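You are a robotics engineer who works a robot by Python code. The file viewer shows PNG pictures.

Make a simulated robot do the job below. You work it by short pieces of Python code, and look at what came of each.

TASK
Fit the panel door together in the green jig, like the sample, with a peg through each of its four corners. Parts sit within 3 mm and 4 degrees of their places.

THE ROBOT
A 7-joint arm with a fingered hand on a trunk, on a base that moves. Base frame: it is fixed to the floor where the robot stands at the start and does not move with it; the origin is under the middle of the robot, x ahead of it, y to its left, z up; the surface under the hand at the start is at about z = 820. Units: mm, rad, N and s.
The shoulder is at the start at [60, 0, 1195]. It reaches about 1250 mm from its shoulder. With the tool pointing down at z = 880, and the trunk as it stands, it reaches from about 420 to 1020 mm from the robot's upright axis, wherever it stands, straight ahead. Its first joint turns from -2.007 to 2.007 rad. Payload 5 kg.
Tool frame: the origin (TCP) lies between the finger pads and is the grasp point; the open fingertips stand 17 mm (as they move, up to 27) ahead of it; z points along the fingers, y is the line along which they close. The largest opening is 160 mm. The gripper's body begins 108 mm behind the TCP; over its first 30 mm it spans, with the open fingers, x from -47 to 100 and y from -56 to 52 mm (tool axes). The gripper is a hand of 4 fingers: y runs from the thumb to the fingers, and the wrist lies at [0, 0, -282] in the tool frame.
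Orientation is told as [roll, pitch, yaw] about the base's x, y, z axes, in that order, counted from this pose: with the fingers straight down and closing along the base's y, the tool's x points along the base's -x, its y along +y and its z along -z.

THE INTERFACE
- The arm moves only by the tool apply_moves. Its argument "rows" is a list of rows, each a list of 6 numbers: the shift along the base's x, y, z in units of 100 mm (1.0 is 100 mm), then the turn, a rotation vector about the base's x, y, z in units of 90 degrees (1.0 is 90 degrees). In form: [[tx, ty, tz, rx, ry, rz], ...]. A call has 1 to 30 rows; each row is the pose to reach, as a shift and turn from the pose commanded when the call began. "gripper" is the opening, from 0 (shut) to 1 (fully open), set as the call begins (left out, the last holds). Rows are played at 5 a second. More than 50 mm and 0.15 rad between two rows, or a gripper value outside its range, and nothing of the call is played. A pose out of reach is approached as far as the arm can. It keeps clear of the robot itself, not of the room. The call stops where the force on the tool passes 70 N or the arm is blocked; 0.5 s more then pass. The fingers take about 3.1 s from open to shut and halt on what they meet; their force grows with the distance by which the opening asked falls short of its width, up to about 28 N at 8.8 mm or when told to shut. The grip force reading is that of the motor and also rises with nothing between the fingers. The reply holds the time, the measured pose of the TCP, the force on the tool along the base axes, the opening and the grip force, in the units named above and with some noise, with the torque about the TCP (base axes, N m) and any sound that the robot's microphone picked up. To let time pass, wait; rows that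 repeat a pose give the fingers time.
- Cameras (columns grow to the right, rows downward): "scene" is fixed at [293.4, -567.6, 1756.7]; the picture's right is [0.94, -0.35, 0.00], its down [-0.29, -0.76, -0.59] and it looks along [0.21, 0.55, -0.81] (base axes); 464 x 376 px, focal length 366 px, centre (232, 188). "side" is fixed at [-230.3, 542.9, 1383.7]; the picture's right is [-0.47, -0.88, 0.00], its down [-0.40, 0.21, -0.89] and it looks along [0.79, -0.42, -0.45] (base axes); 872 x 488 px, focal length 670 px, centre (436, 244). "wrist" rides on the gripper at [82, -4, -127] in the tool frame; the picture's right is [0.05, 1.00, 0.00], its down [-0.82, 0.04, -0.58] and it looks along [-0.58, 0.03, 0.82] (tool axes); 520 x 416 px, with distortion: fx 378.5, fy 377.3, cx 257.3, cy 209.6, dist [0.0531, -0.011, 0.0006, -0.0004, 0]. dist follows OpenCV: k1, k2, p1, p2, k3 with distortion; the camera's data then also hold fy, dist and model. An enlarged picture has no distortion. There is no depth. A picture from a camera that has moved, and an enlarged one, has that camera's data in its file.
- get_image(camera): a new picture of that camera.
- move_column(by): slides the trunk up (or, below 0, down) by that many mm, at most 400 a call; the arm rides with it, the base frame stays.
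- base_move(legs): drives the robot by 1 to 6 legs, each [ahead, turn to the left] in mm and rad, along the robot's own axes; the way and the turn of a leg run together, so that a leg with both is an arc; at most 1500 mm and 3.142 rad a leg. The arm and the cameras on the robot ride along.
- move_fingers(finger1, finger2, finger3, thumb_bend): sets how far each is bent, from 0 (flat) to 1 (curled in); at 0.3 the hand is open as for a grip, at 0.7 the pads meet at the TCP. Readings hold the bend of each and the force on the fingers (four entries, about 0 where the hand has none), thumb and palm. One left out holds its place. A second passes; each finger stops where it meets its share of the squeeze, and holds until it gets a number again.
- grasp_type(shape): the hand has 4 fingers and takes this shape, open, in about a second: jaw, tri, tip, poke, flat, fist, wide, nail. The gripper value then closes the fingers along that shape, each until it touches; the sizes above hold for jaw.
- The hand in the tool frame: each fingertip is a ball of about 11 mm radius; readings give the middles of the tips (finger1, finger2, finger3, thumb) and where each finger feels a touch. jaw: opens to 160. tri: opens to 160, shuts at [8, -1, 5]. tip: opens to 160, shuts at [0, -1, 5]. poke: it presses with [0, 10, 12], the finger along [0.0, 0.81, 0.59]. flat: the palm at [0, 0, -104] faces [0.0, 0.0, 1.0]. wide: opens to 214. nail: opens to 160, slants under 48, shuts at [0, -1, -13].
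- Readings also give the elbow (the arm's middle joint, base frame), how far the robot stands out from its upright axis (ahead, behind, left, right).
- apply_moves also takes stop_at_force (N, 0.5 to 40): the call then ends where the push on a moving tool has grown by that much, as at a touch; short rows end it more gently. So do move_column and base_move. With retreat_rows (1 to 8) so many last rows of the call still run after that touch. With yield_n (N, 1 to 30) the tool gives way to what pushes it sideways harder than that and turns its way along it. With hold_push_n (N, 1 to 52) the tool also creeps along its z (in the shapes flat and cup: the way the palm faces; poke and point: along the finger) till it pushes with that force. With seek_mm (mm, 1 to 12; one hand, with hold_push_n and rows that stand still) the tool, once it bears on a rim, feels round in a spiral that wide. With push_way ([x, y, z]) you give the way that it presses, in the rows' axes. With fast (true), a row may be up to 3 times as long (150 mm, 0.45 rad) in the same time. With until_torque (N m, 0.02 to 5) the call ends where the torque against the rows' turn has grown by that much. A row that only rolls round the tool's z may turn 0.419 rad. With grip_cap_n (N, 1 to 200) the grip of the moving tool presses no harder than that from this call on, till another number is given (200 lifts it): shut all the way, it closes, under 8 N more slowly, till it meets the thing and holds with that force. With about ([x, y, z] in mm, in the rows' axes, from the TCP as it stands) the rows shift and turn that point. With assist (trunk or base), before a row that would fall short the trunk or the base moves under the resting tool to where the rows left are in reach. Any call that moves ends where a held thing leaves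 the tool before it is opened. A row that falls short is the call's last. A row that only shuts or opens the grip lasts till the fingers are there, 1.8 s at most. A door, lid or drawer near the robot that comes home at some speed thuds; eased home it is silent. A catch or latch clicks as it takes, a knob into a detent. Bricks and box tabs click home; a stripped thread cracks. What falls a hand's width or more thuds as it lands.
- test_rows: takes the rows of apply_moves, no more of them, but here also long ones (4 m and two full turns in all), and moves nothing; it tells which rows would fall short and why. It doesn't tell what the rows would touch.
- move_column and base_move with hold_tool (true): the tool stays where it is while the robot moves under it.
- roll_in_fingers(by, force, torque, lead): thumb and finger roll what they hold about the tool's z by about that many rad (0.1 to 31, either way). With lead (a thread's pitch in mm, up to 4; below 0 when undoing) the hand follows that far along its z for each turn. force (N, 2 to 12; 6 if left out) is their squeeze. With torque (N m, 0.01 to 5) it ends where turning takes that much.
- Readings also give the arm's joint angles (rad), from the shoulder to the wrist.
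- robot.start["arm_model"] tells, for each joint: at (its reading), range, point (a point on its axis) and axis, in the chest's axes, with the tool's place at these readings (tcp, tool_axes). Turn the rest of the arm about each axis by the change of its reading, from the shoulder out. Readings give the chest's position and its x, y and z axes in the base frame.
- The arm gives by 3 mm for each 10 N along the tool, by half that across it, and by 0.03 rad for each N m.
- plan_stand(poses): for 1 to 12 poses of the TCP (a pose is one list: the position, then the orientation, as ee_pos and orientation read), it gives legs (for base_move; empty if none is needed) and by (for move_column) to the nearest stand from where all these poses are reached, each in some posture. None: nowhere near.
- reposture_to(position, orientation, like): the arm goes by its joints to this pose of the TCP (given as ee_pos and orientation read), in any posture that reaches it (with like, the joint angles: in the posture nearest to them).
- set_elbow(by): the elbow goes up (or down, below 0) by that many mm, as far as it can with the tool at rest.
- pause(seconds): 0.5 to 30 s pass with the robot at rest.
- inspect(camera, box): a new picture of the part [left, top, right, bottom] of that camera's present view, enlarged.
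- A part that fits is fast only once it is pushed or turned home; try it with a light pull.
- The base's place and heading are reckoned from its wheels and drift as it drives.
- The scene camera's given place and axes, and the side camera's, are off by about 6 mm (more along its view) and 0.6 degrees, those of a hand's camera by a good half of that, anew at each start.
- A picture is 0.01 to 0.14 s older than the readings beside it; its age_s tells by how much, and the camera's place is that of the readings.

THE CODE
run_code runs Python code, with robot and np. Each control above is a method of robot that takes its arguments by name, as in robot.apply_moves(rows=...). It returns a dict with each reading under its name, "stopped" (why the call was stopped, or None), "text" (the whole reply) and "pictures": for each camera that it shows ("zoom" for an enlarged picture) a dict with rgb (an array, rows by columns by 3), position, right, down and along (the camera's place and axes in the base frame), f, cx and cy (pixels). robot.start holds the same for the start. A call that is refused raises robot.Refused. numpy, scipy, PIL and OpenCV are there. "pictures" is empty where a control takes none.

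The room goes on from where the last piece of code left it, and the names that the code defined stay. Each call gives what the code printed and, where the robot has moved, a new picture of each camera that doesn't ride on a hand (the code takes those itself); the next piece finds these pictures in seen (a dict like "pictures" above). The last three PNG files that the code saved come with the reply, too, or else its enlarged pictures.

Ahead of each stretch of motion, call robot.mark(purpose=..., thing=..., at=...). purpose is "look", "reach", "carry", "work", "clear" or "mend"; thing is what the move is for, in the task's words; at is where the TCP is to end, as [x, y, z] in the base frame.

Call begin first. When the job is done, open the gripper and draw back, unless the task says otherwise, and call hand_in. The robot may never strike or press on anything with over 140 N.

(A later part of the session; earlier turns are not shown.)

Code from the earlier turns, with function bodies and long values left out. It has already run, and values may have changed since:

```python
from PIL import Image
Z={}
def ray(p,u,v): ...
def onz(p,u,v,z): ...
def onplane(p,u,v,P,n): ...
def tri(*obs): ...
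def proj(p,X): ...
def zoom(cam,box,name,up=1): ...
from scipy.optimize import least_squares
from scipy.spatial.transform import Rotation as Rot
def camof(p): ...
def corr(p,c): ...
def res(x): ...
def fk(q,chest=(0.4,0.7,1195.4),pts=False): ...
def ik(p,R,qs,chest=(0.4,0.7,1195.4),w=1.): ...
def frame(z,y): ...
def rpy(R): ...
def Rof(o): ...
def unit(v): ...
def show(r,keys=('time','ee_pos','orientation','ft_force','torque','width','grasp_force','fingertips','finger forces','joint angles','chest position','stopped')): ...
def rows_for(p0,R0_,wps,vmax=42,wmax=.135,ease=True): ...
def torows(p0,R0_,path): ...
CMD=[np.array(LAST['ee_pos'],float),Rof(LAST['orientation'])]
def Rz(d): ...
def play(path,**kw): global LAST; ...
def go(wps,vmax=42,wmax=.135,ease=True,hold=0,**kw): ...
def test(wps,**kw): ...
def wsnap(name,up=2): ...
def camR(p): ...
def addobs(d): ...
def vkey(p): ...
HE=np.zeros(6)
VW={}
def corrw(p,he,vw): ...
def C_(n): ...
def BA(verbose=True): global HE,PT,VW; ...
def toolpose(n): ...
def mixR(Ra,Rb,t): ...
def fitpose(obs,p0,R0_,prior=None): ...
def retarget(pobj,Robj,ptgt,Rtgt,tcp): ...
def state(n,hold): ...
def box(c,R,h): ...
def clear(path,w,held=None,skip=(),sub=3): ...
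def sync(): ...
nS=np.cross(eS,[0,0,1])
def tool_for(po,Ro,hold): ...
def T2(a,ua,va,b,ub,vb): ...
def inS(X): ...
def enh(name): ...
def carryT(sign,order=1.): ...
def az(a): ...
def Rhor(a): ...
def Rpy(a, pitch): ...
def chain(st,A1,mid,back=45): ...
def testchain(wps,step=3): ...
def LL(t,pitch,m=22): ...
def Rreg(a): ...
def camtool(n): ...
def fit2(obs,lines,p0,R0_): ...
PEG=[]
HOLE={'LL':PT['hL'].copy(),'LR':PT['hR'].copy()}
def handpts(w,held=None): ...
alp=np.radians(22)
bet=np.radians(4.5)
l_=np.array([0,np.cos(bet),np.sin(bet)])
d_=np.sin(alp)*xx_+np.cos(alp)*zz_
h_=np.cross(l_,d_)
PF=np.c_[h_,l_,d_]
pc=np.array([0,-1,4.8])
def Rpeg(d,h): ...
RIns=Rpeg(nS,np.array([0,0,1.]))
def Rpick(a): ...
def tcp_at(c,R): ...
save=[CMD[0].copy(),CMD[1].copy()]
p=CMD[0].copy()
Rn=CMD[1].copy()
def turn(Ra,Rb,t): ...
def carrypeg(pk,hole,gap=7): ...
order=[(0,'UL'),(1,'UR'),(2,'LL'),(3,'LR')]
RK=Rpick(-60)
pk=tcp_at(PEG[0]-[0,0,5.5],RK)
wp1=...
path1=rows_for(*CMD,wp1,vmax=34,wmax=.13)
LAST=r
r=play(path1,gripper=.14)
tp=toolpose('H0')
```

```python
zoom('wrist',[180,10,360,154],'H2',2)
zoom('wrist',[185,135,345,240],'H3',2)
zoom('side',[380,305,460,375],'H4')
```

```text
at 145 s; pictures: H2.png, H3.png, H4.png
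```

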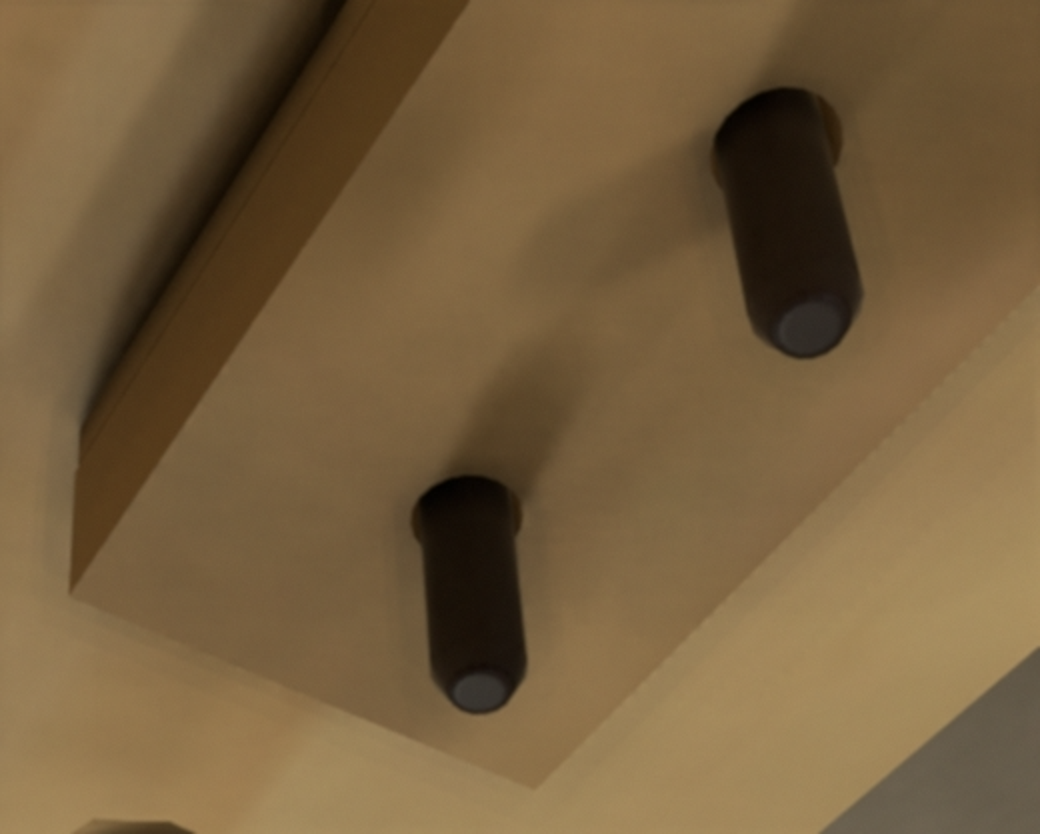

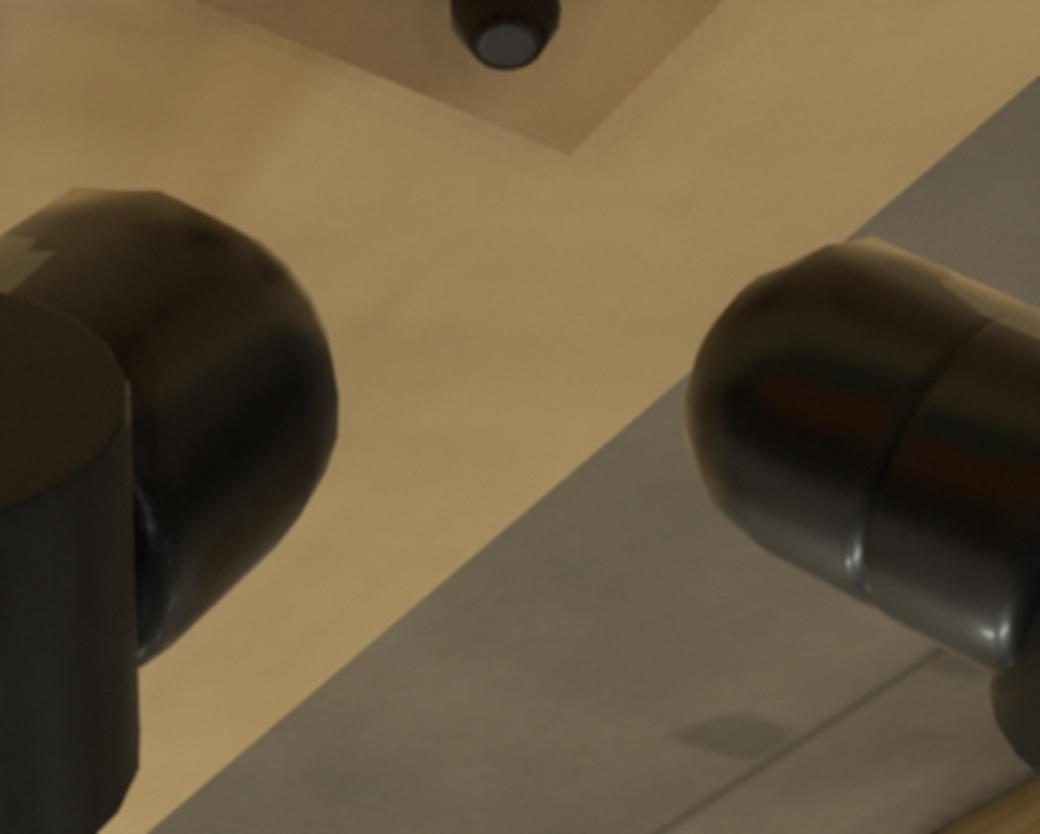

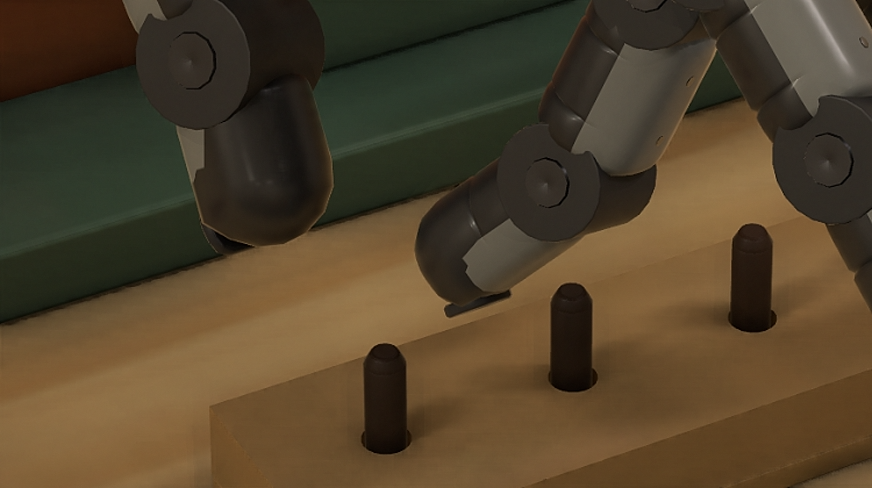

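```python
K1,e=T2('G4',126,404,'G5',174,130);K2,e2=T2('G4',24,277,'G5',371,74);print(K1,K2,e,e2)
def pnp(obs,sig=(1.2,.002)):
    n0=obs[0][0];key=vkey(Z[n0])
    def res(x):
        r=[]
        for n,u,v,X in obs:r+=list((proj(corrw(Z[n],HE,x),np.array(X,float))-[u,v])/2)
        return np.r_[r,x[:3]/sig[0],x[3:]/sig[1]]
    s=least_squares(res,np.zeros(6),x_scale=[1,1,1,.001,.001,.001]);VW[key]=s.x;print('pnp',s.x[:3].round(2),(s.x[3:]*1e3).round(1),(2*s.fun[:-6]).round(1).tolist())
pnp([('H2',479,691,PEG[0]),('H2',808,326,PEG[1]),('H2',69,594,K2),('H2',536,789,K1)])
bt,e=tri((C_('H3'),140,400),(C_('H4'),266,180));bf,e2=tri((C_('H3'),852,408),(C_('H4'),470,251));print(bt,bf,e,e2)
ct=camtool('H3')
mid=bt+unit(bf-bt)*(np.linalg.norm(bf-bt)/2+1)
print('pinch',mid,'nominal',CMD[0]+RK@pc,'peg',PEG[0],'line slope',np.degrees(np.arcsin(unit(bf-bt)[2])))
print('off in pick frame (h,l)',(mid-PEG[0])@az(-60),(mid-PEG[0])@(RK@l_))
print('nail',onplane(C_('H4'),446,314,bf,az(-60)),onplane(C_('H4'),222,253,bt,az(-60)))
```

```text
[382.2 262.9 841.9] [431.9 263.7 841.6] [0.1, 0.1] [0.0, 0.0]
pnp [0.73 1.13 0.42] [ 0.2 -0.6 -0.8] [0.8, 2.4, -0.2, -0.5, 0.2, -0.8, -1.2, -1.1]
[428.4 252.4 891.8] [388.8 229.6 892.8] [0.4, 0.4] [0.3, 0.3]
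pinch [407.734 240.501 892.322] nominal [407.4 238.6 892.6] peg [407.4 238.6 862.1] line slope 1.2536839554009698
off in pick frame (h,l) -1.4796560265412528 -1.239470576415348
nail [393.73  232.446 876.907] [437.39  257.59  871.448]
at 145 s; pictures: none, as the robot has not moved
```

```python
corr_=(PEG[0]-mid)*[1,1,0]
p=CMD[0]+corr_
r=go([(p+[0,0,-29],RK)],vmax=12,ease=False)
r=go([(p+[0,0,-38],RK)],vmax=2,ease=False,stop_at_force=2)
zoom('wrist',[185,135,345,240],'I1',2)
zoom('side',[380,325,460,385],'I2')
print(CMD[0]+RK@pc,toolpose('I1')[0]+RK@pc)
```

```text
time: 146.2; ee_pos: [406.3, 235.1, 868.3]; orientation: [0.079, -0.384, 2.094]; ft_force: [0.2, -0.4, 0.1]; torque: [0.0, -0.02, -0.01]; width: 22.2; grasp_force: 0.0; fingertips: [[30.5, 122.9, -14.6], [-0.1, 21.6, 6.0], [-29.8, 124.4, -15.1], [-0.3, -23.9, 4.3]]; finger forces: [0.0, 0.0, 0.0, 0.0, 0.0, 0.1]; joint angles: [-0.126, 0.775, 0.168, 1.937, 0.38, 0.658, 2.529]; chest position: [-173.5, -0.7, 1199.0]; stopped: None
time: 147.7; ee_pos: [405.9, 235.5, 863.3]; orientation: [0.077, -0.384, 2.094]; ft_force: [-0.4, 0.3, 1.7]; torque: [0.02, -0.01, 0.01]; width: 22.2; grasp_force: 0.1; fingertips: [[30.5, 122.9, -14.6], [-0.1, 21.6, 6.0], [-29.8, 124.4, -15.1], [-0.3, -23.9, 4.3]]; finger forces: [0.0, 0.0, 0.1, 0.0, 1.2, 0.0]; joint angles: [-0.127, 0.784, 0.168, 1.936, 0.382, 0.651, 2.525]; chest position: [-173.3, -0.6, 1199.0]; stopped: stopped in row 5: the force on the tool changed by as much as was asked; the commanded pose now lies on the row's line, as far along as the tool got
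[405.526 237.388 858.79 ] [405.655 237.795 859.344]
at 148 s; pictures: scene, side, I1.png, I2.png
```

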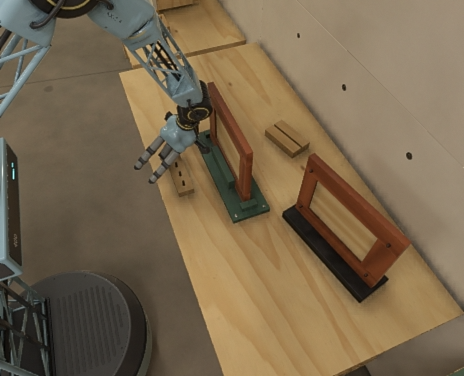

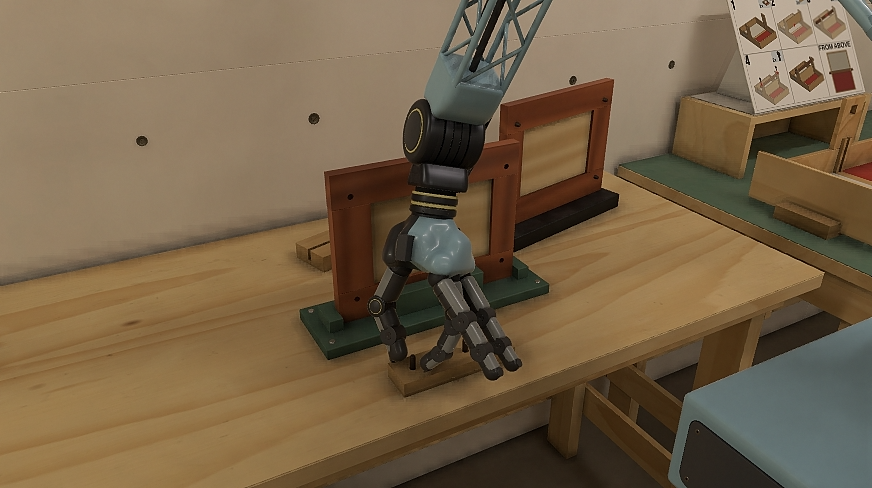

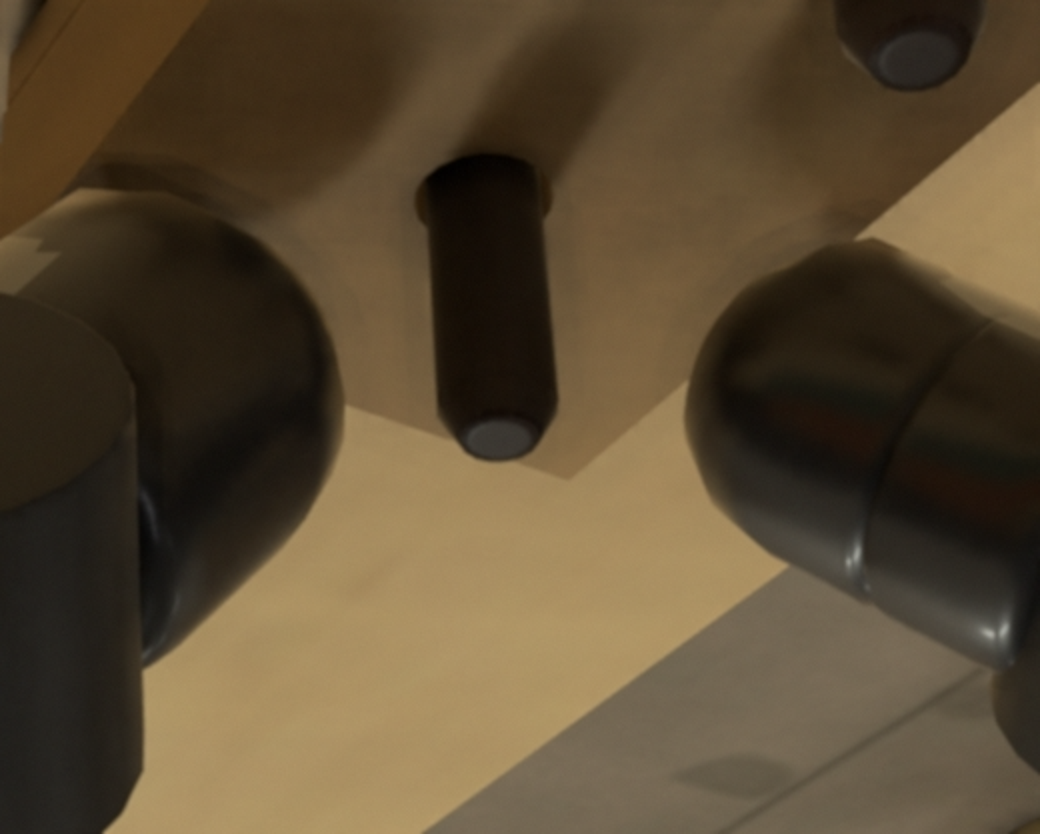

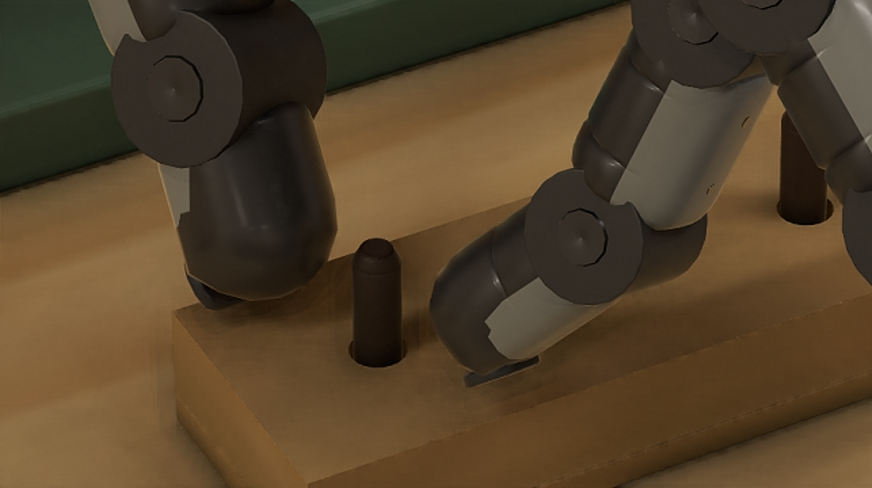

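```python
import inspect as _i
np.set_printoptions(precision=3,suppress=True)
print(CMD)
print(LAST['text'])
print(alp,bet,l_,d_,h_,PF,pc)
print(RK,RIns)
for n in ['I1','I2']:
    Image.fromarray(Z[n]['rgb']).save(n+'.png')
wsnap('J0')
```

```text
[array([405.9, 235.5, 863.3]), array([[ 0.463, -0.849, -0.253],
       [-0.803, -0.523,  0.285],
       [-0.375,  0.071, -0.924]])]
time: 147.7
ee_pos: [405.9, 235.5, 863.3]
orientation: [0.077, -0.384, 2.094]
ft_force: [-0.4, 0.3, 1.7]
torque: [0.02, -0.01, 0.01]
width: 22.2
grasp_force: 0.1
shape: tip
bend: [0.02, 0.64, 0.01, 0.64]
finger forces: [0.0, 0.0, 0.1, 0.0, 1.2, 0.0]
fingertips: [[30.5, 122.9, -14.6], [-0.1, 21.6, 6.0], [-29.8, 124.4, -15.1], [-0.3, -23.9, 4.3]]
touch: [-, -, -, [7.8, -26.1, 19.6]]
joint angles: [-0.127, 0.784, 0.168, 1.936, 0.382, 0.651, 2.525]
elbow: [264.5, 54.5, 1523.5]
joints allow a turn about the tool's z of: [1.047, -6.283]
trunk travel left (down, up): [-554.0, 436.0]
robot x, y, heading: [-173.0, -4.3, -0.005]
stands out: [708.0, 310.0, 350.0, 350.0]
chest position: [-173.3, -0.6, 1199.0]
chest axes: [[1.0, -0.0031, -0.0001], [0.0031, 1.0, -0.0001], [0.0001, 0.0001, 1.0]]
stopped in row 5: the force on the tool changed by as much as was asked; the commanded pose now lies on the row's line, as far along as the tool got
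0.3839724354387525 0.07853981633974483 [0.    0.997 0.078] [ 0.375 -0.073  0.924] [ 0.927  0.029 -0.373] [[ 0.927  0.     0.375]
 [ 0.029  0.997 -0.073]
 [-0.373  0.078  0.924]] [ 0.  -1.   4.8]
[[ 0.464 -0.849 -0.255]
 [-0.803 -0.524  0.284]
 [-0.375  0.073 -0.924]] [[ 0.375 -0.06   0.925]
 [ 0.005 -0.998 -0.067]
 [ 0.927  0.029 -0.373]]
at 148 s; pictures: I1.png, I2.png, J0.png
```

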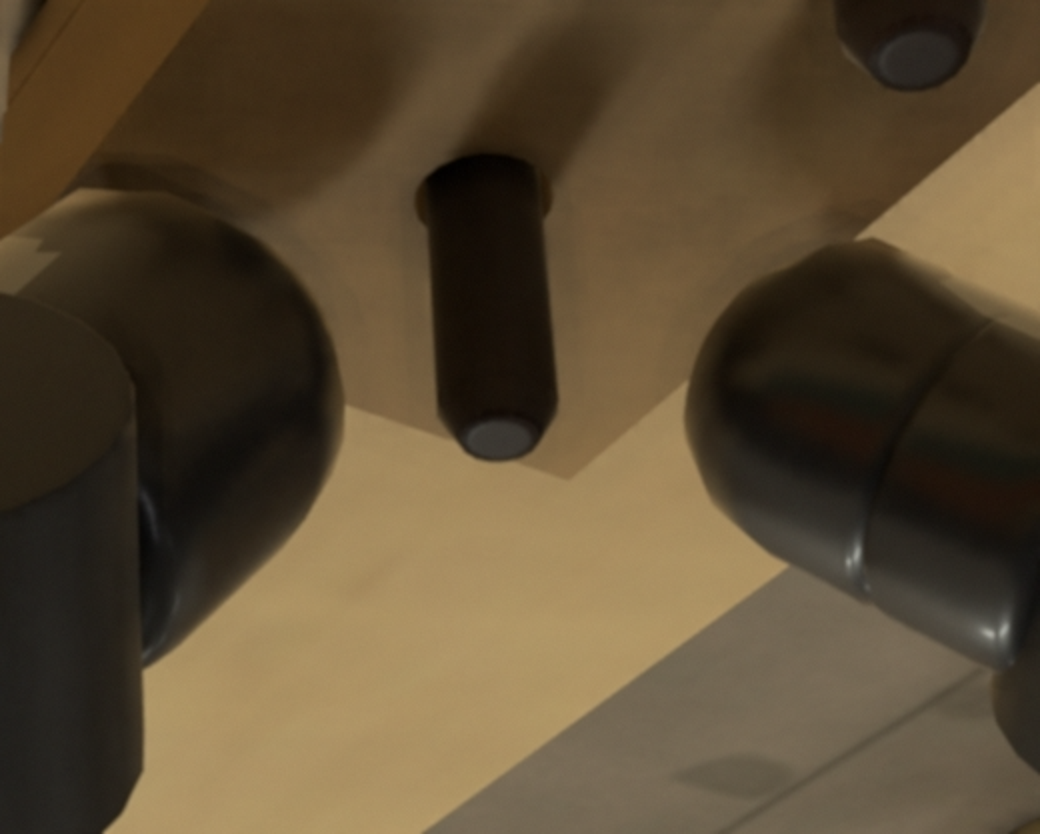

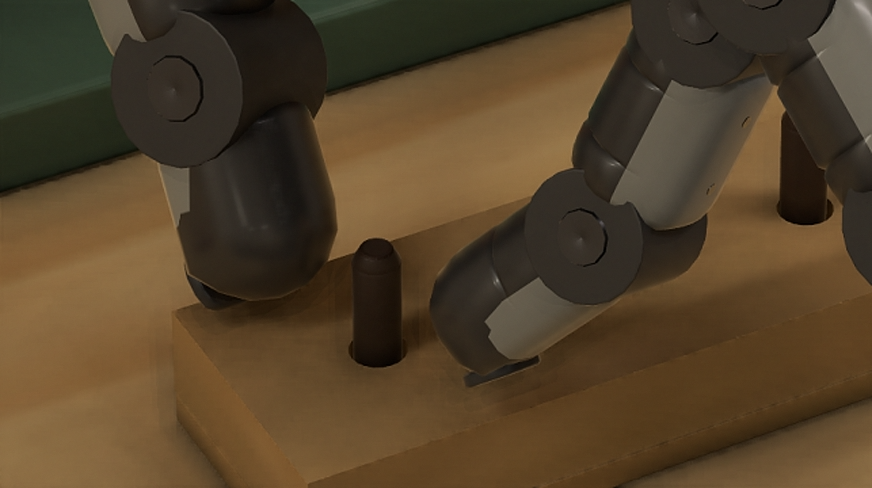

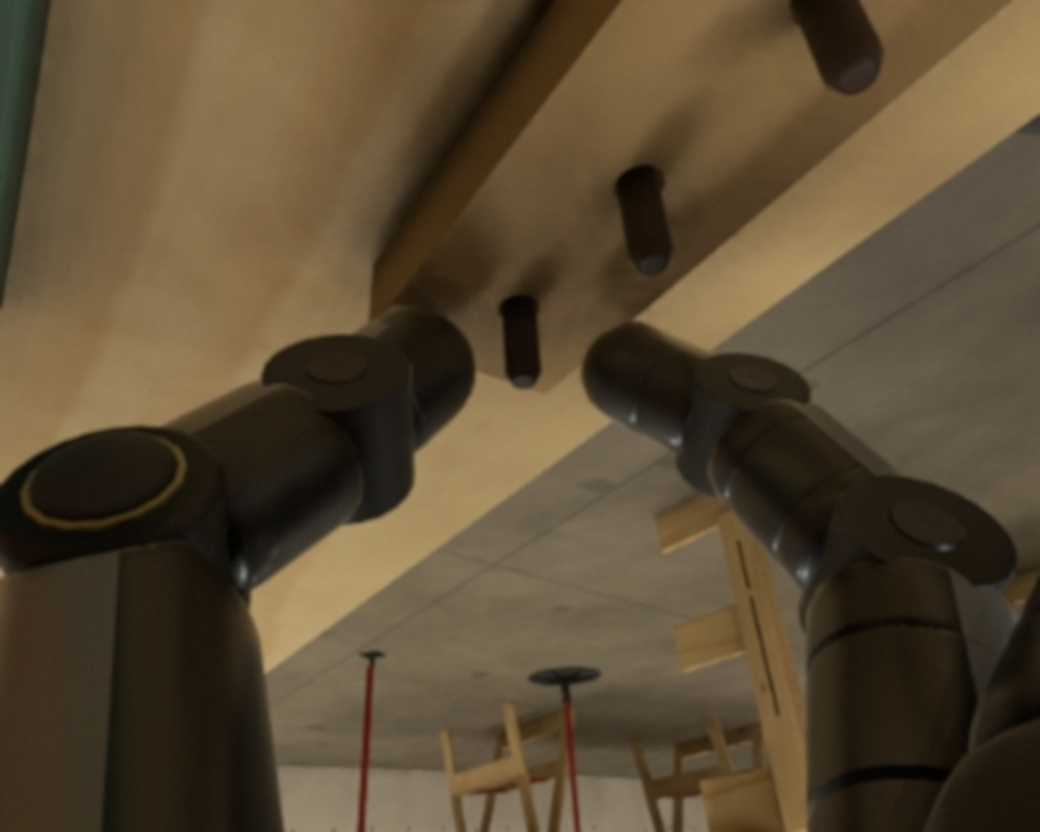

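```python
from PIL import ImageDraw
ct=camtool('I1')
print(ct['position'],ct['f'],ct['cx'],ct['cy'])
tips=np.array(LAST['fingertips'])
Rt=Rof(LAST['orientation'])
up_t=Rt.T@np.array([0,0,1.])
def ray(c,u,v):
    d=c['along']+c['right']*(u-c['cx'])/c['f']+c['down']*(v-c['cy'])/c.get('fy',c['f']);return d/np.linalg.norm(d)
nailpt=np.array([7.8,-26.1,19.6])
def hitpl(c,u,v,p0,n):
    d=ray(c,u,v);return c['position']+d*((p0-c['position'])@n)/(d@n)
hb=hitpl(ct,484,199,nailpt,up_t);ht=hitpl(ct,498,439,nailpt+20.3*up_t,up_t)
print('hole',hb,'top',ht)
hx=np.cross(tips[1]-tips[3],up_t);hx/=np.linalg.norm(hx)
for X in (hb,ht,tips[1],tips[3]):print((X-pc)@hx,(X-nailpt)@up_t)
im=Image.fromarray(Z['I1']['rgb']).copy();dr=ImageDraw.Draw(im)
for t in (tips[1],tips[3]):
    u,v=proj(ct,t);r=11*ct['f']/np.linalg.norm(t-ct['position']);dr.ellipse([u-r,v-r,u+r,v+r],outline=(255,0,0));dr.ellipse([u-3,v-3,u+3,v+3],outline=(255,0,0));print(u,v,r)
im.save('o1.png')
cs=C_('I2');im=Image.fromarray(Z['I2']['rgb']).copy();dr=ImageDraw.Draw(im)
for t in (tips[1],tips[3]):
    X=np.array(LAST['ee_pos'])+Rt@t;u,v=proj(cs,X);r=11*cs['f']/np.linalg.norm(X-cs['position']);dr.ellipse([u-r,v-r,u+r,v+r],outline=(255,0,0));dr.ellipse([u-3,v-3,u+3,v+3],outline=(255,0,0));print(X,u,v,r)
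u,v=proj(cs,np.array(PEG[0]));dr.ellipse([u-3,v-3,u+3,v+3],outline=(0,255,0))
im.resize((im.width*3//2,im.height*3//2),Image.BICUBIC).save('o2.png')
c0=C_('scene0');print(proj(c0,np.array(PEG[0])))
u,v=proj(c0,np.array(PEG[0]));s_=c0['f']/366
print(s_)
zoom('scene',[int(u/s_-30),int(v/s_-24),int(u/s_+30),int(v/s_+24)],'J1',2);
```

```text
[  84.      -7.09  -130.338] 2467.2 469.8 561.2
hole [ 6.229 -2.333 22.07 ] top [-1.188 -1.082  3.213]
0.7138688171543857 7.777268393459771e-15
0.5070068600609741 20.29999999999999
0.318110517214085 18.933842932590917
0.318110517214085 17.33515054466783
846.4884009019208 417.3426601902746 166.76467512468875
143.0149925243565 402.31325531713935 169.89679565366185
[385.99  225.991 859.331] 507.47858808231024 309.8300818352799 68.93826840095112
[424.969 249.47  857.733] 266.7883083038768 228.7350172396599 67.31214700706067
[172.36  153.536]
0.9986338797814208
at 148 s; pictures: o1.png, o2.png, J1.png
```

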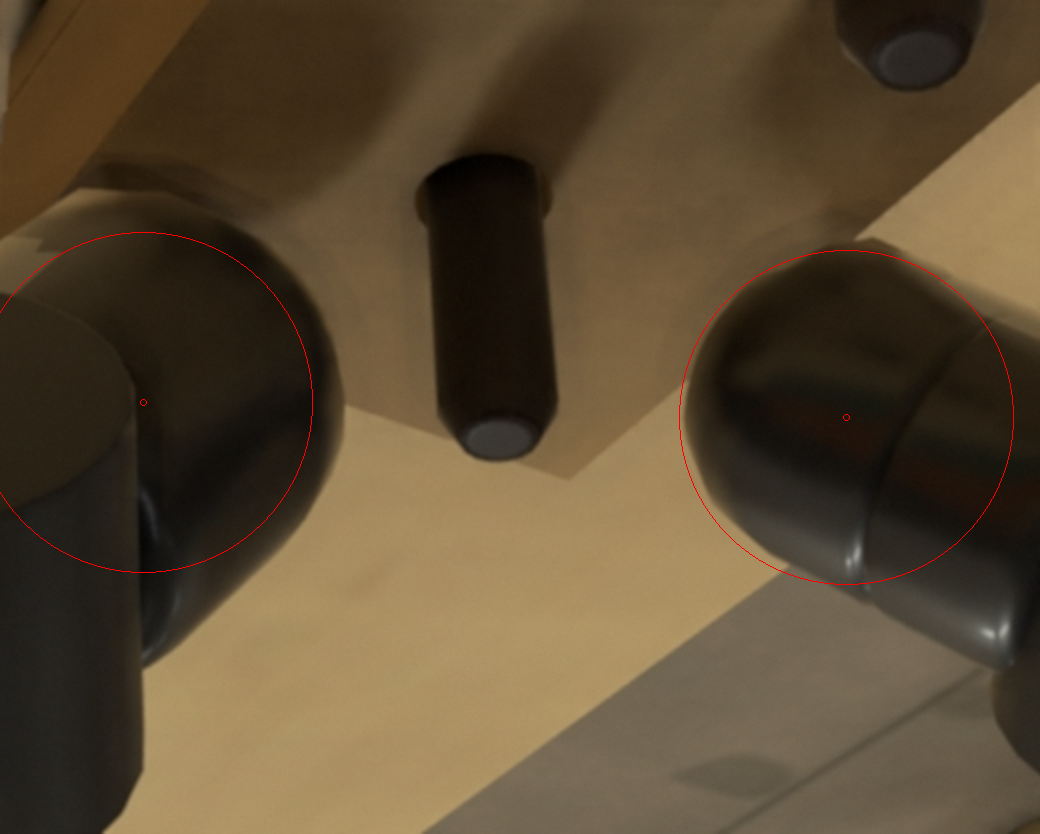

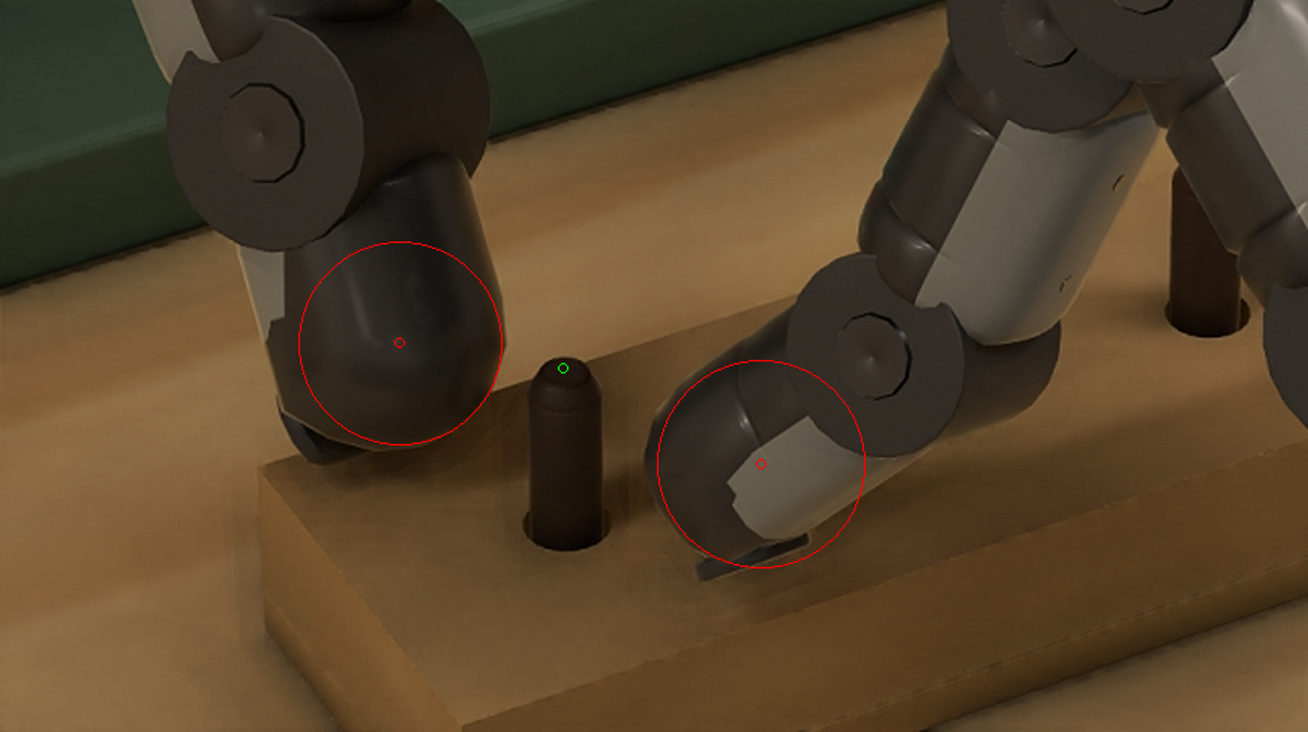

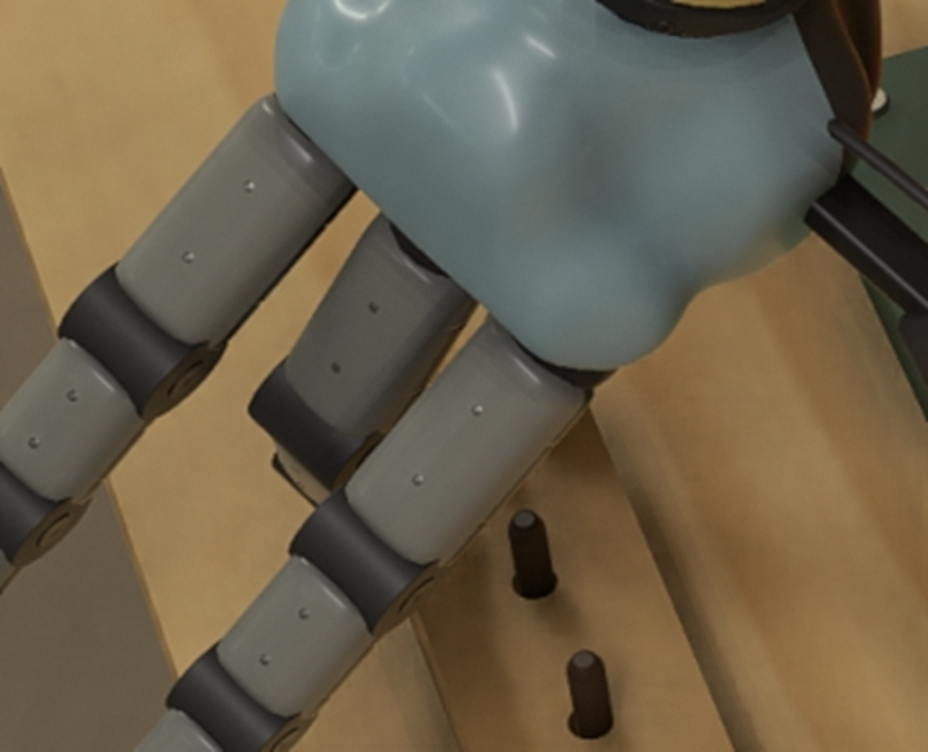

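```python
c0_=CMD[0]+CMD[1]@pc
ydir=CMD[1][:,1].copy();ydir[2]=0;ydir=unit(ydir)       # thumb -> finger
axl=np.cross(ydir,[0,0,-1.])                              # turning about this lowers the finger
def lean(R,deg):
    y=R[:,1].copy();y[2]=0;y=unit(y);return Rot.from_rotvec(np.cross(y,[0,0,-1.])*np.radians(deg)).as_matrix()@R
RK2=lean(RK,4)
print((RK2@np.array([0,1,0.]))[2],(RK@np.array([0,1,0.]))[2])
tg=tcp_at(c0_+[0,0,-1.9],RK2)
robot.mark(purpose='reach',thing='first peg',at=[float(x) for x in tg])
path=[(tcp_at(c0_+[0,0,.4],mixR(RK,RK2,.5)),mixR(RK,RK2,.5)),(tcp_at(c0_+[0,0,.2],RK2),RK2)]+[(tcp_at(c0_+[0,0,-z],RK2),RK2) for z in (.4,1,1.6,2.2,2.8)]
r=play(path,gripper=.08,stop_at_force=2.0)
print(r['text'])
zoom('wrist',[220,150,300,214],'J2');
print(Z['I2'].keys())
```

```text
0.0029971472668780556 0.07274600680276784
time: 149.6; ee_pos: [406.4, 234.9, 862.7]; orientation: [0.002, -0.387, 2.126]; ft_force: [-0.6, 0.0, 0.8]; torque: [-0.01, -0.04, -0.05]; width: 12.9; grasp_force: 0.0; fingertips: [[30.2, 123.5, -13.0], [-0.4, 17.2, 5.8], [-29.8, 124.4, -15.1], [0.4, -19.1, 3.9]]; finger forces: [0.0, 0.0, 0.0, 0.1, 1.1, 0.1]; joint angles: [-0.077, 0.771, 0.213, 1.984, 0.417, 0.562, 2.452]; chest position: [-173.3, -0.6, 1199.0]; stopped: stopped in row 7: the force on the tool changed by as much as was asked; the commanded pose now lies on the row's line, as far along as the tool got
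time: 149.6
ee_pos: [406.4, 234.9, 862.7]
orientation: [0.002, -0.387, 2.126]
ft_force: [-0.6, 0.0, 0.8]
torque: [-0.01, -0.04, -0.05]
width: 12.9
grasp_force: 0.0
shape: tip
bend: [0.02, 0.67, 0.02, 0.67]
finger forces: [0.0, 0.0, 0.0, 0.1, 1.1, 0.1]
fingertips: [[30.2, 123.5, -13.0], [-0.4, 17.2, 5.8], [-29.8, 124.4, -15.1], [0.4, -19.1, 3.9]]
touch: [-, -, -, [7.2, -21.7, 19.4]]
joint angles: [-0.077, 0.771, 0.213, 1.984, 0.417, 0.562, 2.452]
elbow: [261.9, 38.8, 1530.4]
joints allow a turn about the tool's z of: [1.047, -6.283]
trunk travel left (down, up): [-554.0, 436.0]
robot x, y, heading: [-173.0, -4.3, -0.005]
stands out: [694.0, 310.0, 350.0, 350.0]
chest position: [-173.3, -0.6, 1199.0]
chest axes: [[1.0, -0.0031, -0.0001], [0.0031, 1.0, -0.0001], [0.0001, 0.0001, 1.0]]
stopped in row 7: the force on the tool changed by as much as was asked; the commanded pose now lies on the row's line, as far along as the tool got
dict_keys(['position', 'right', 'down', 'along', 'f', 'cx', 'cy', 'age_s', 'rgb'])
at 150 s; pictures: scene, side, J2.png
```

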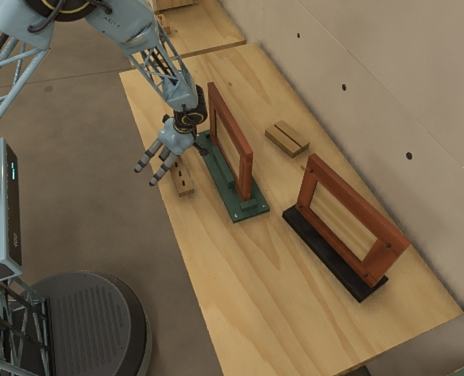

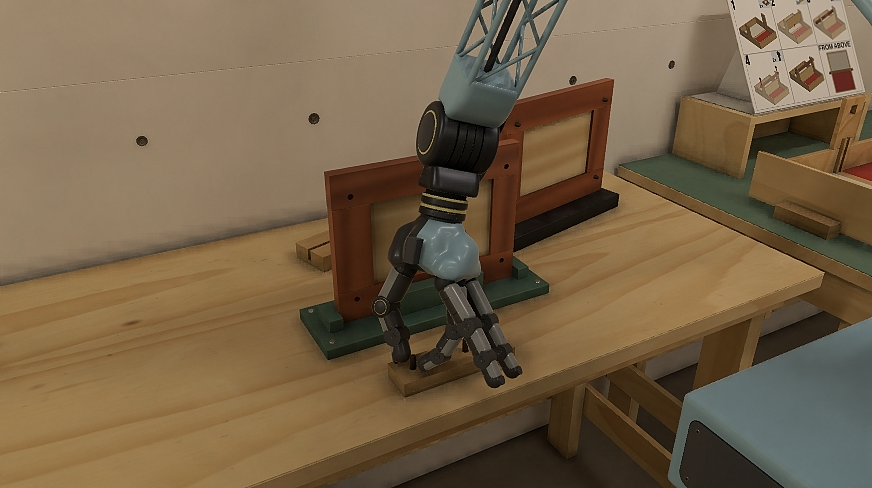

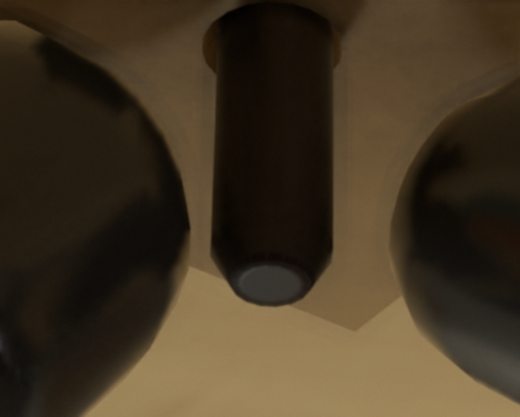

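```python
r=play([(CMD[0].copy(),CMD[1])],gripper=0,grip_cap_n=5)
print(r['text'])
zoom('wrist',[220,140,300,204],'J3',2);
robot.mark(purpose='carry',thing='first peg',at=[float(x) for x in CMD[0]+[0,0,6]])
p0=CMD[0].copy();R0=CMD[1]
r=play([(p0+[0,0,z],R0) for z in (2,6)])
print(r['text'])
zoom('wrist',[220,140,300,204],'J4',2);
cs=C_('side0');u,v=proj(cs,np.array(PEG[0]));zoom('side',[int(u-50),int(v-28),int(u+50),int(v+28)],'J5');
```

```text
time: 150.9; ee_pos: [406.3, 234.9, 862.7]; orientation: [0.002, -0.387, 2.126]; ft_force: [0.0, -0.2, 0.4]; torque: [0.02, -0.04, 0.03]; width: 4.2; grasp_force: 2.8; fingertips: [[30.3, 113.3, -6.7], [-0.3, 13.7, 6.1], [-29.4, 115.3, -7.6], [0.7, -14.7, 3.6]]; finger forces: [0.1, 3.4, 0.1, 0.0, 4.4, 0.0]; joint angles: [-0.077, 0.771, 0.213, 1.984, 0.417, 0.562, 2.452]; chest position: [-173.4, -0.6, 1199.0]; stopped: None
time: 150.9
ee_pos: [406.3, 234.9, 862.7]
orientation: [0.002, -0.387, 2.126]
ft_force: [0.0, -0.2, 0.4]
mean force: [0.48, 0.29, 1.66]
torque: [0.02, -0.04, 0.03]
width: 4.2
grasp_force: 2.8
shape: tip
bend: [0.12, 0.69, 0.1, 0.69]
finger forces: [0.1, 3.4, 0.1, 0.0, 4.4, 0.0]
fingertips: [[30.3, 113.3, -6.7], [-0.3, 13.7, 6.1], [-29.4, 115.3, -7.6], [0.7, -14.7, 3.6]]
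touch: [-, [0.5, 4.0, 5.7], -, [1.6, -7.5, 7.6]]
joint angles: [-0.077, 0.771, 0.213, 1.984, 0.417, 0.562, 2.452]
elbow: [261.9, 38.8, 1530.4]
joints allow a turn about the tool's z of: [1.047, -6.283]
trunk travel left (down, up): [-554.0, 436.0]
robot x, y, heading: [-173.1, -4.3, -0.005]
stands out: [694.0, 310.0, 350.0, 350.0]
chest position: [-173.4, -0.6, 1199.0]
chest axes: [[1.0, -0.0031, -0.0001], [0.0031, 1.0, -0.0001], [0.0001, 0.0001, 1.0]]
time: 151.8; ee_pos: [405.4, 234.5, 867.4]; orientation: [0.003, -0.387, 2.126]; ft_force: [-0.1, 1.0, 0.0]; torque: [0.02, 0.02, -0.03]; width: 4.6; grasp_force: 3.1; fingertips: [[30.1, 109.8, -3.4], [-0.3, 13.7, 6.1], [-30.1, 112.8, -5.2], [0.7, -14.7, 3.6]]; finger forces: [0.0, 3.2, 0.0, 0.0, 3.3, 0.0]; joint angles: [-0.08, 0.763, 0.211, 1.984, 0.417, 0.572, 2.456]; chest position: [-173.1, -0.6, 1199.0]; stopped: None
time: 151.8
ee_pos: [405.4, 234.5, 867.4]
orientation: [0.003, -0.387, 2.126]
ft_force: [-0.1, 1.0, 0.0]
torque: [0.02, 0.02, -0.03]
width: 4.6
grasp_force: 3.1
shape: tip
bend: [0.14, 0.69, 0.1, 0.69]
finger forces: [0.0, 3.2, 0.0, 0.0, 3.3, 0.0]
fingertips: [[30.1, 109.8, -3.4], [-0.3, 13.7, 6.1], [-30.1, 112.8, -5.2], [0.7, -14.7, 3.6]]
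touch: [-, [-0.2, 3.9, 5.4], -, [-0.1, -3.7, 5.2]]
joint angles: [-0.08, 0.763, 0.211, 1.984, 0.417, 0.572, 2.456]
elbow: [258.5, 36.3, 1529.1]
joints allow a turn about the tool's z of: [1.047, -6.283]
trunk travel left (down, up): [-554.0, 436.0]
robot x, y, heading: [-173.1, -4.3, -0.005]
stands out: [694.0, 310.0, 350.0, 350.0]
chest position: [-173.1, -0.6, 1199.0]
chest axes: [[1.0, -0.0031, -0.0003], [0.0031, 1.0, -0.0002], [0.0003, 0.0002, 1.0]]
at 152 s; pictures: scene, side, J3.png, J4.png, J5.png
```

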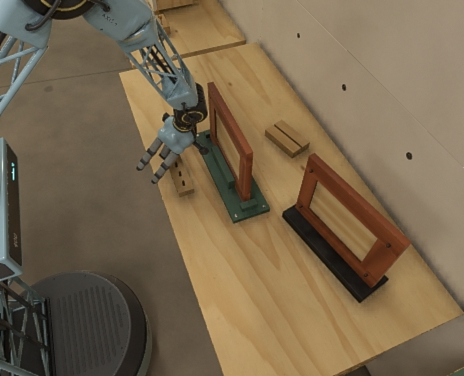

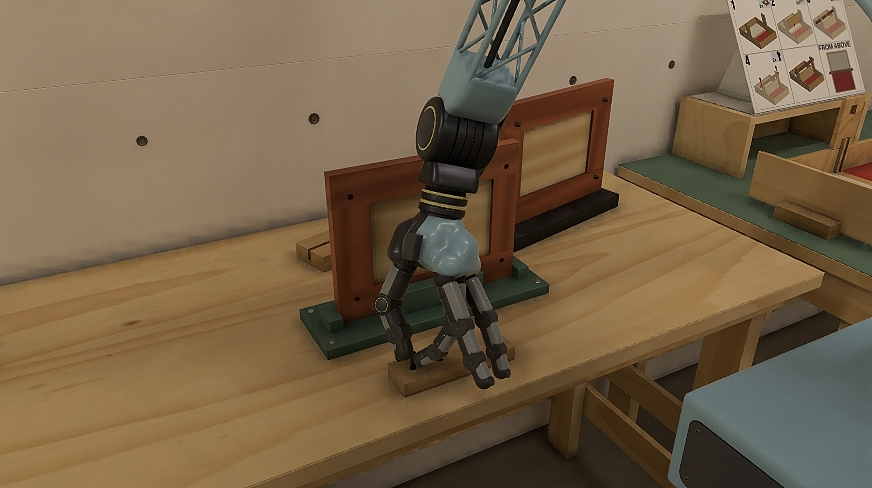

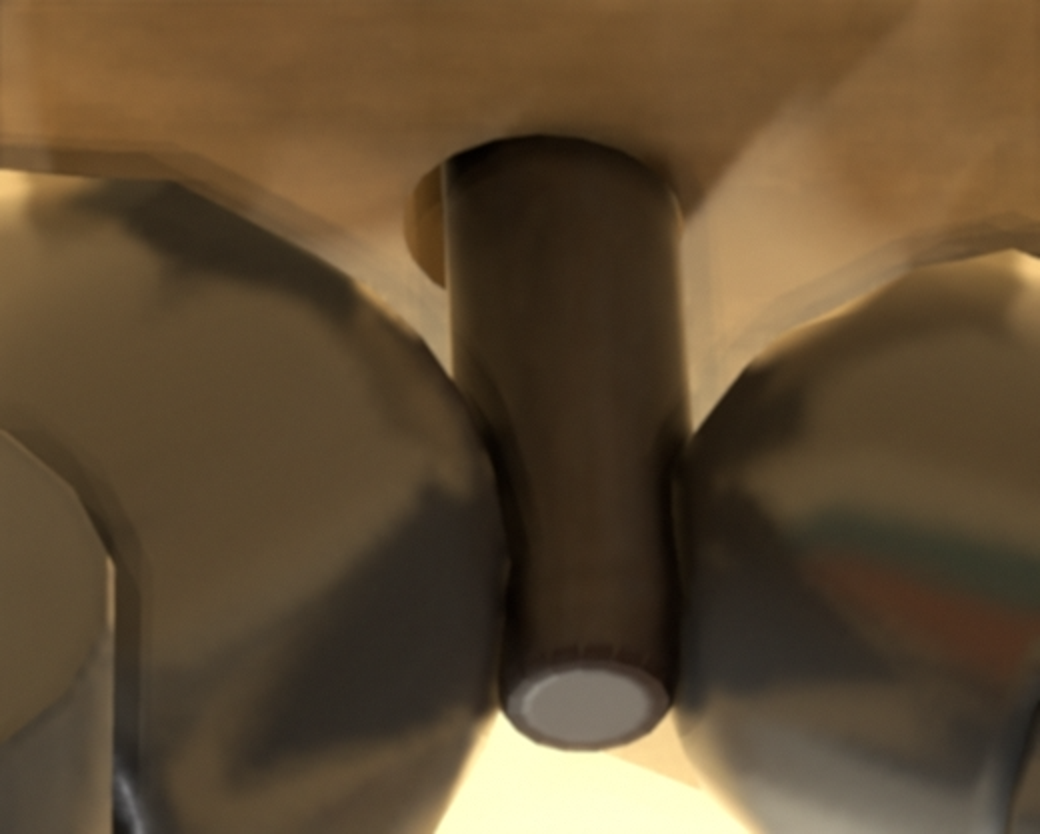

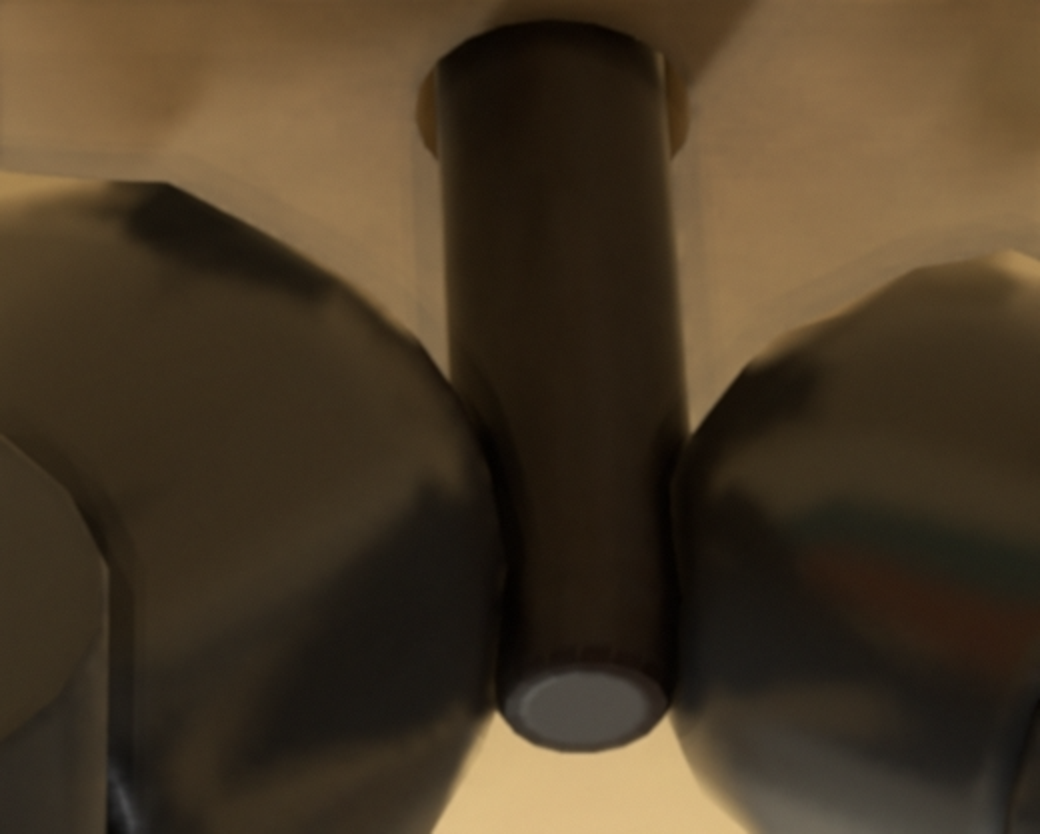

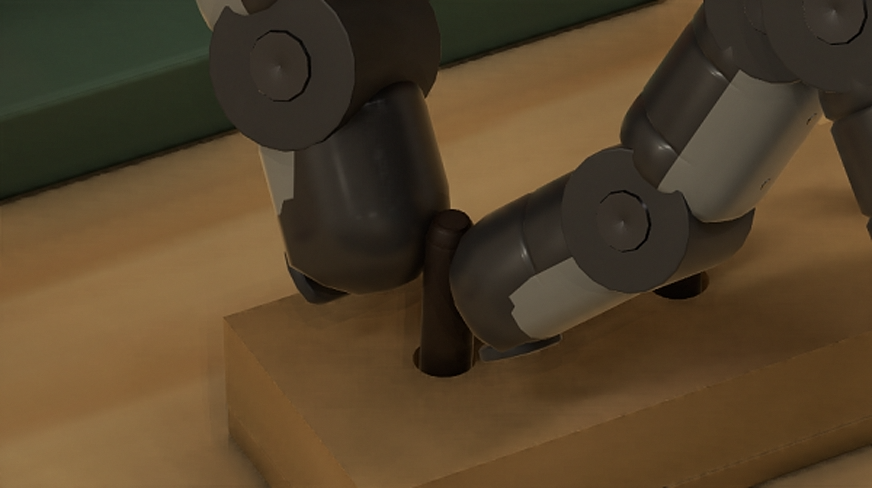

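```python
ct=camtool('J4')
pcen=np.array([0.1,0.1,5.3])
for s in (-4.3,0,10,21):print(s,proj(ct,pcen+s*d_))
print(HOLE)
LF=31.3
def carrypeg(pk,Rk,hole,gap=8,lift=24):
    pre=tcp_at(np.array(hole)-(LF+gap)*nS,RIns)
    mid=(pk+pre)/2;mid[0]=min(mid[0],440);mid[2]=max(mid[2],930)
    return [(pk+[0,0,lift],Rk),(mid,mixR(Rk,RIns,.5)),(pre-22*nS+[0,0,4],mixR(Rk,RIns,.95)),(pre,RIns)]
hUL=np.array([552.8,256.8,1032.7])
wp=carrypeg(CMD[0],CMD[1],hUL)
path=rows_for(*CMD,wp,vmax=35,wmax=.13)
held=[list(pcen+s*d_)+[4] for s in (0,10,20,27.3)]
print(len(path));clear(path,5,held)
print(robot.test_rows(rows=torows(*CMD,path[:30]))['text'][:300])
```

```text
-4.3 [587.758 705.459]
0 [579.397 596.27 ]
10 [560.853 354.125]
21 [541.797 105.288]
{'LL': array([552.705, 256.044, 873.291]), 'LR': array([555.787,   6.81 , 873.389]), 'UL': array([ 552.833,  256.793, 1032.696]), 'UR': array([ 554.3,    7.2, 1032.8])}
16
   table (17.8, 1, [10.0, -2.0, 31.0]) [17.8, 35.8, 50.4, 60.6, 68.8, 76.1, 83.5, 92.3, 97.7, 107.5, 122.0, 139.0, 156.0, 170.8, 180.7, 182.8]
   railA (8.3, 16, [10.0, -2.0, 31.0]) [65.6, 66.4, 70.2, 76.1, 82.2, 84.0, 85.6, 89.5, 82.9, 75.7, 68.6, 61.0, 52.0, 41.1, 25.7, 8.3]
   pegblock (-3.2, 1, [10.0, -2.0, 31.0]) [-3.2, 14.8, 29.4, 39.6, 47.8, 55.1, 63.2, 73.6, 82.7, 88.6, 101.2, 118.0, 135.0, 149.8, 159.7, 165.1]
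   pegs (-7.4, 1, [10.0, -2.0, 31.0]) [-7.4, -5.2, 9.4, 20.1, 30.1, 40.4, 51.4, 60.8, 72.3, 77.0, 85.5, 99.1, 115.0, 129.9, 141.9, 150.4]
   panel (24.6, 16, [10.0, -2.0, 31.0]) [60.0, 62.5, 65.1, 68.9, 75.9, 84.6, 94.4, 96.7, 88.7, 81.6, 74.9, 67.7, 59.5, 49.9, 37.8, 24.6]
   top (7.6, 16, [10.0, -2.0, 31.0]) [52.3, 56.3, 58.8, 61.8, 64.9, 68.5, 73.8, 81.6, 91.6, 92.1, 78.4, 63.2, 51.3, 40.4, 25.0, 7.6]
every row is in reach
fingertips at the last pose, as now bent (base frame): [[509.0, 146.0, 1066.0], [513.0, 242.0, 1032.0], [486.0, 143.0, 1011.0], [513.0, 270.0, 1032.0]]
at 152 s; pictures: scene, side
```

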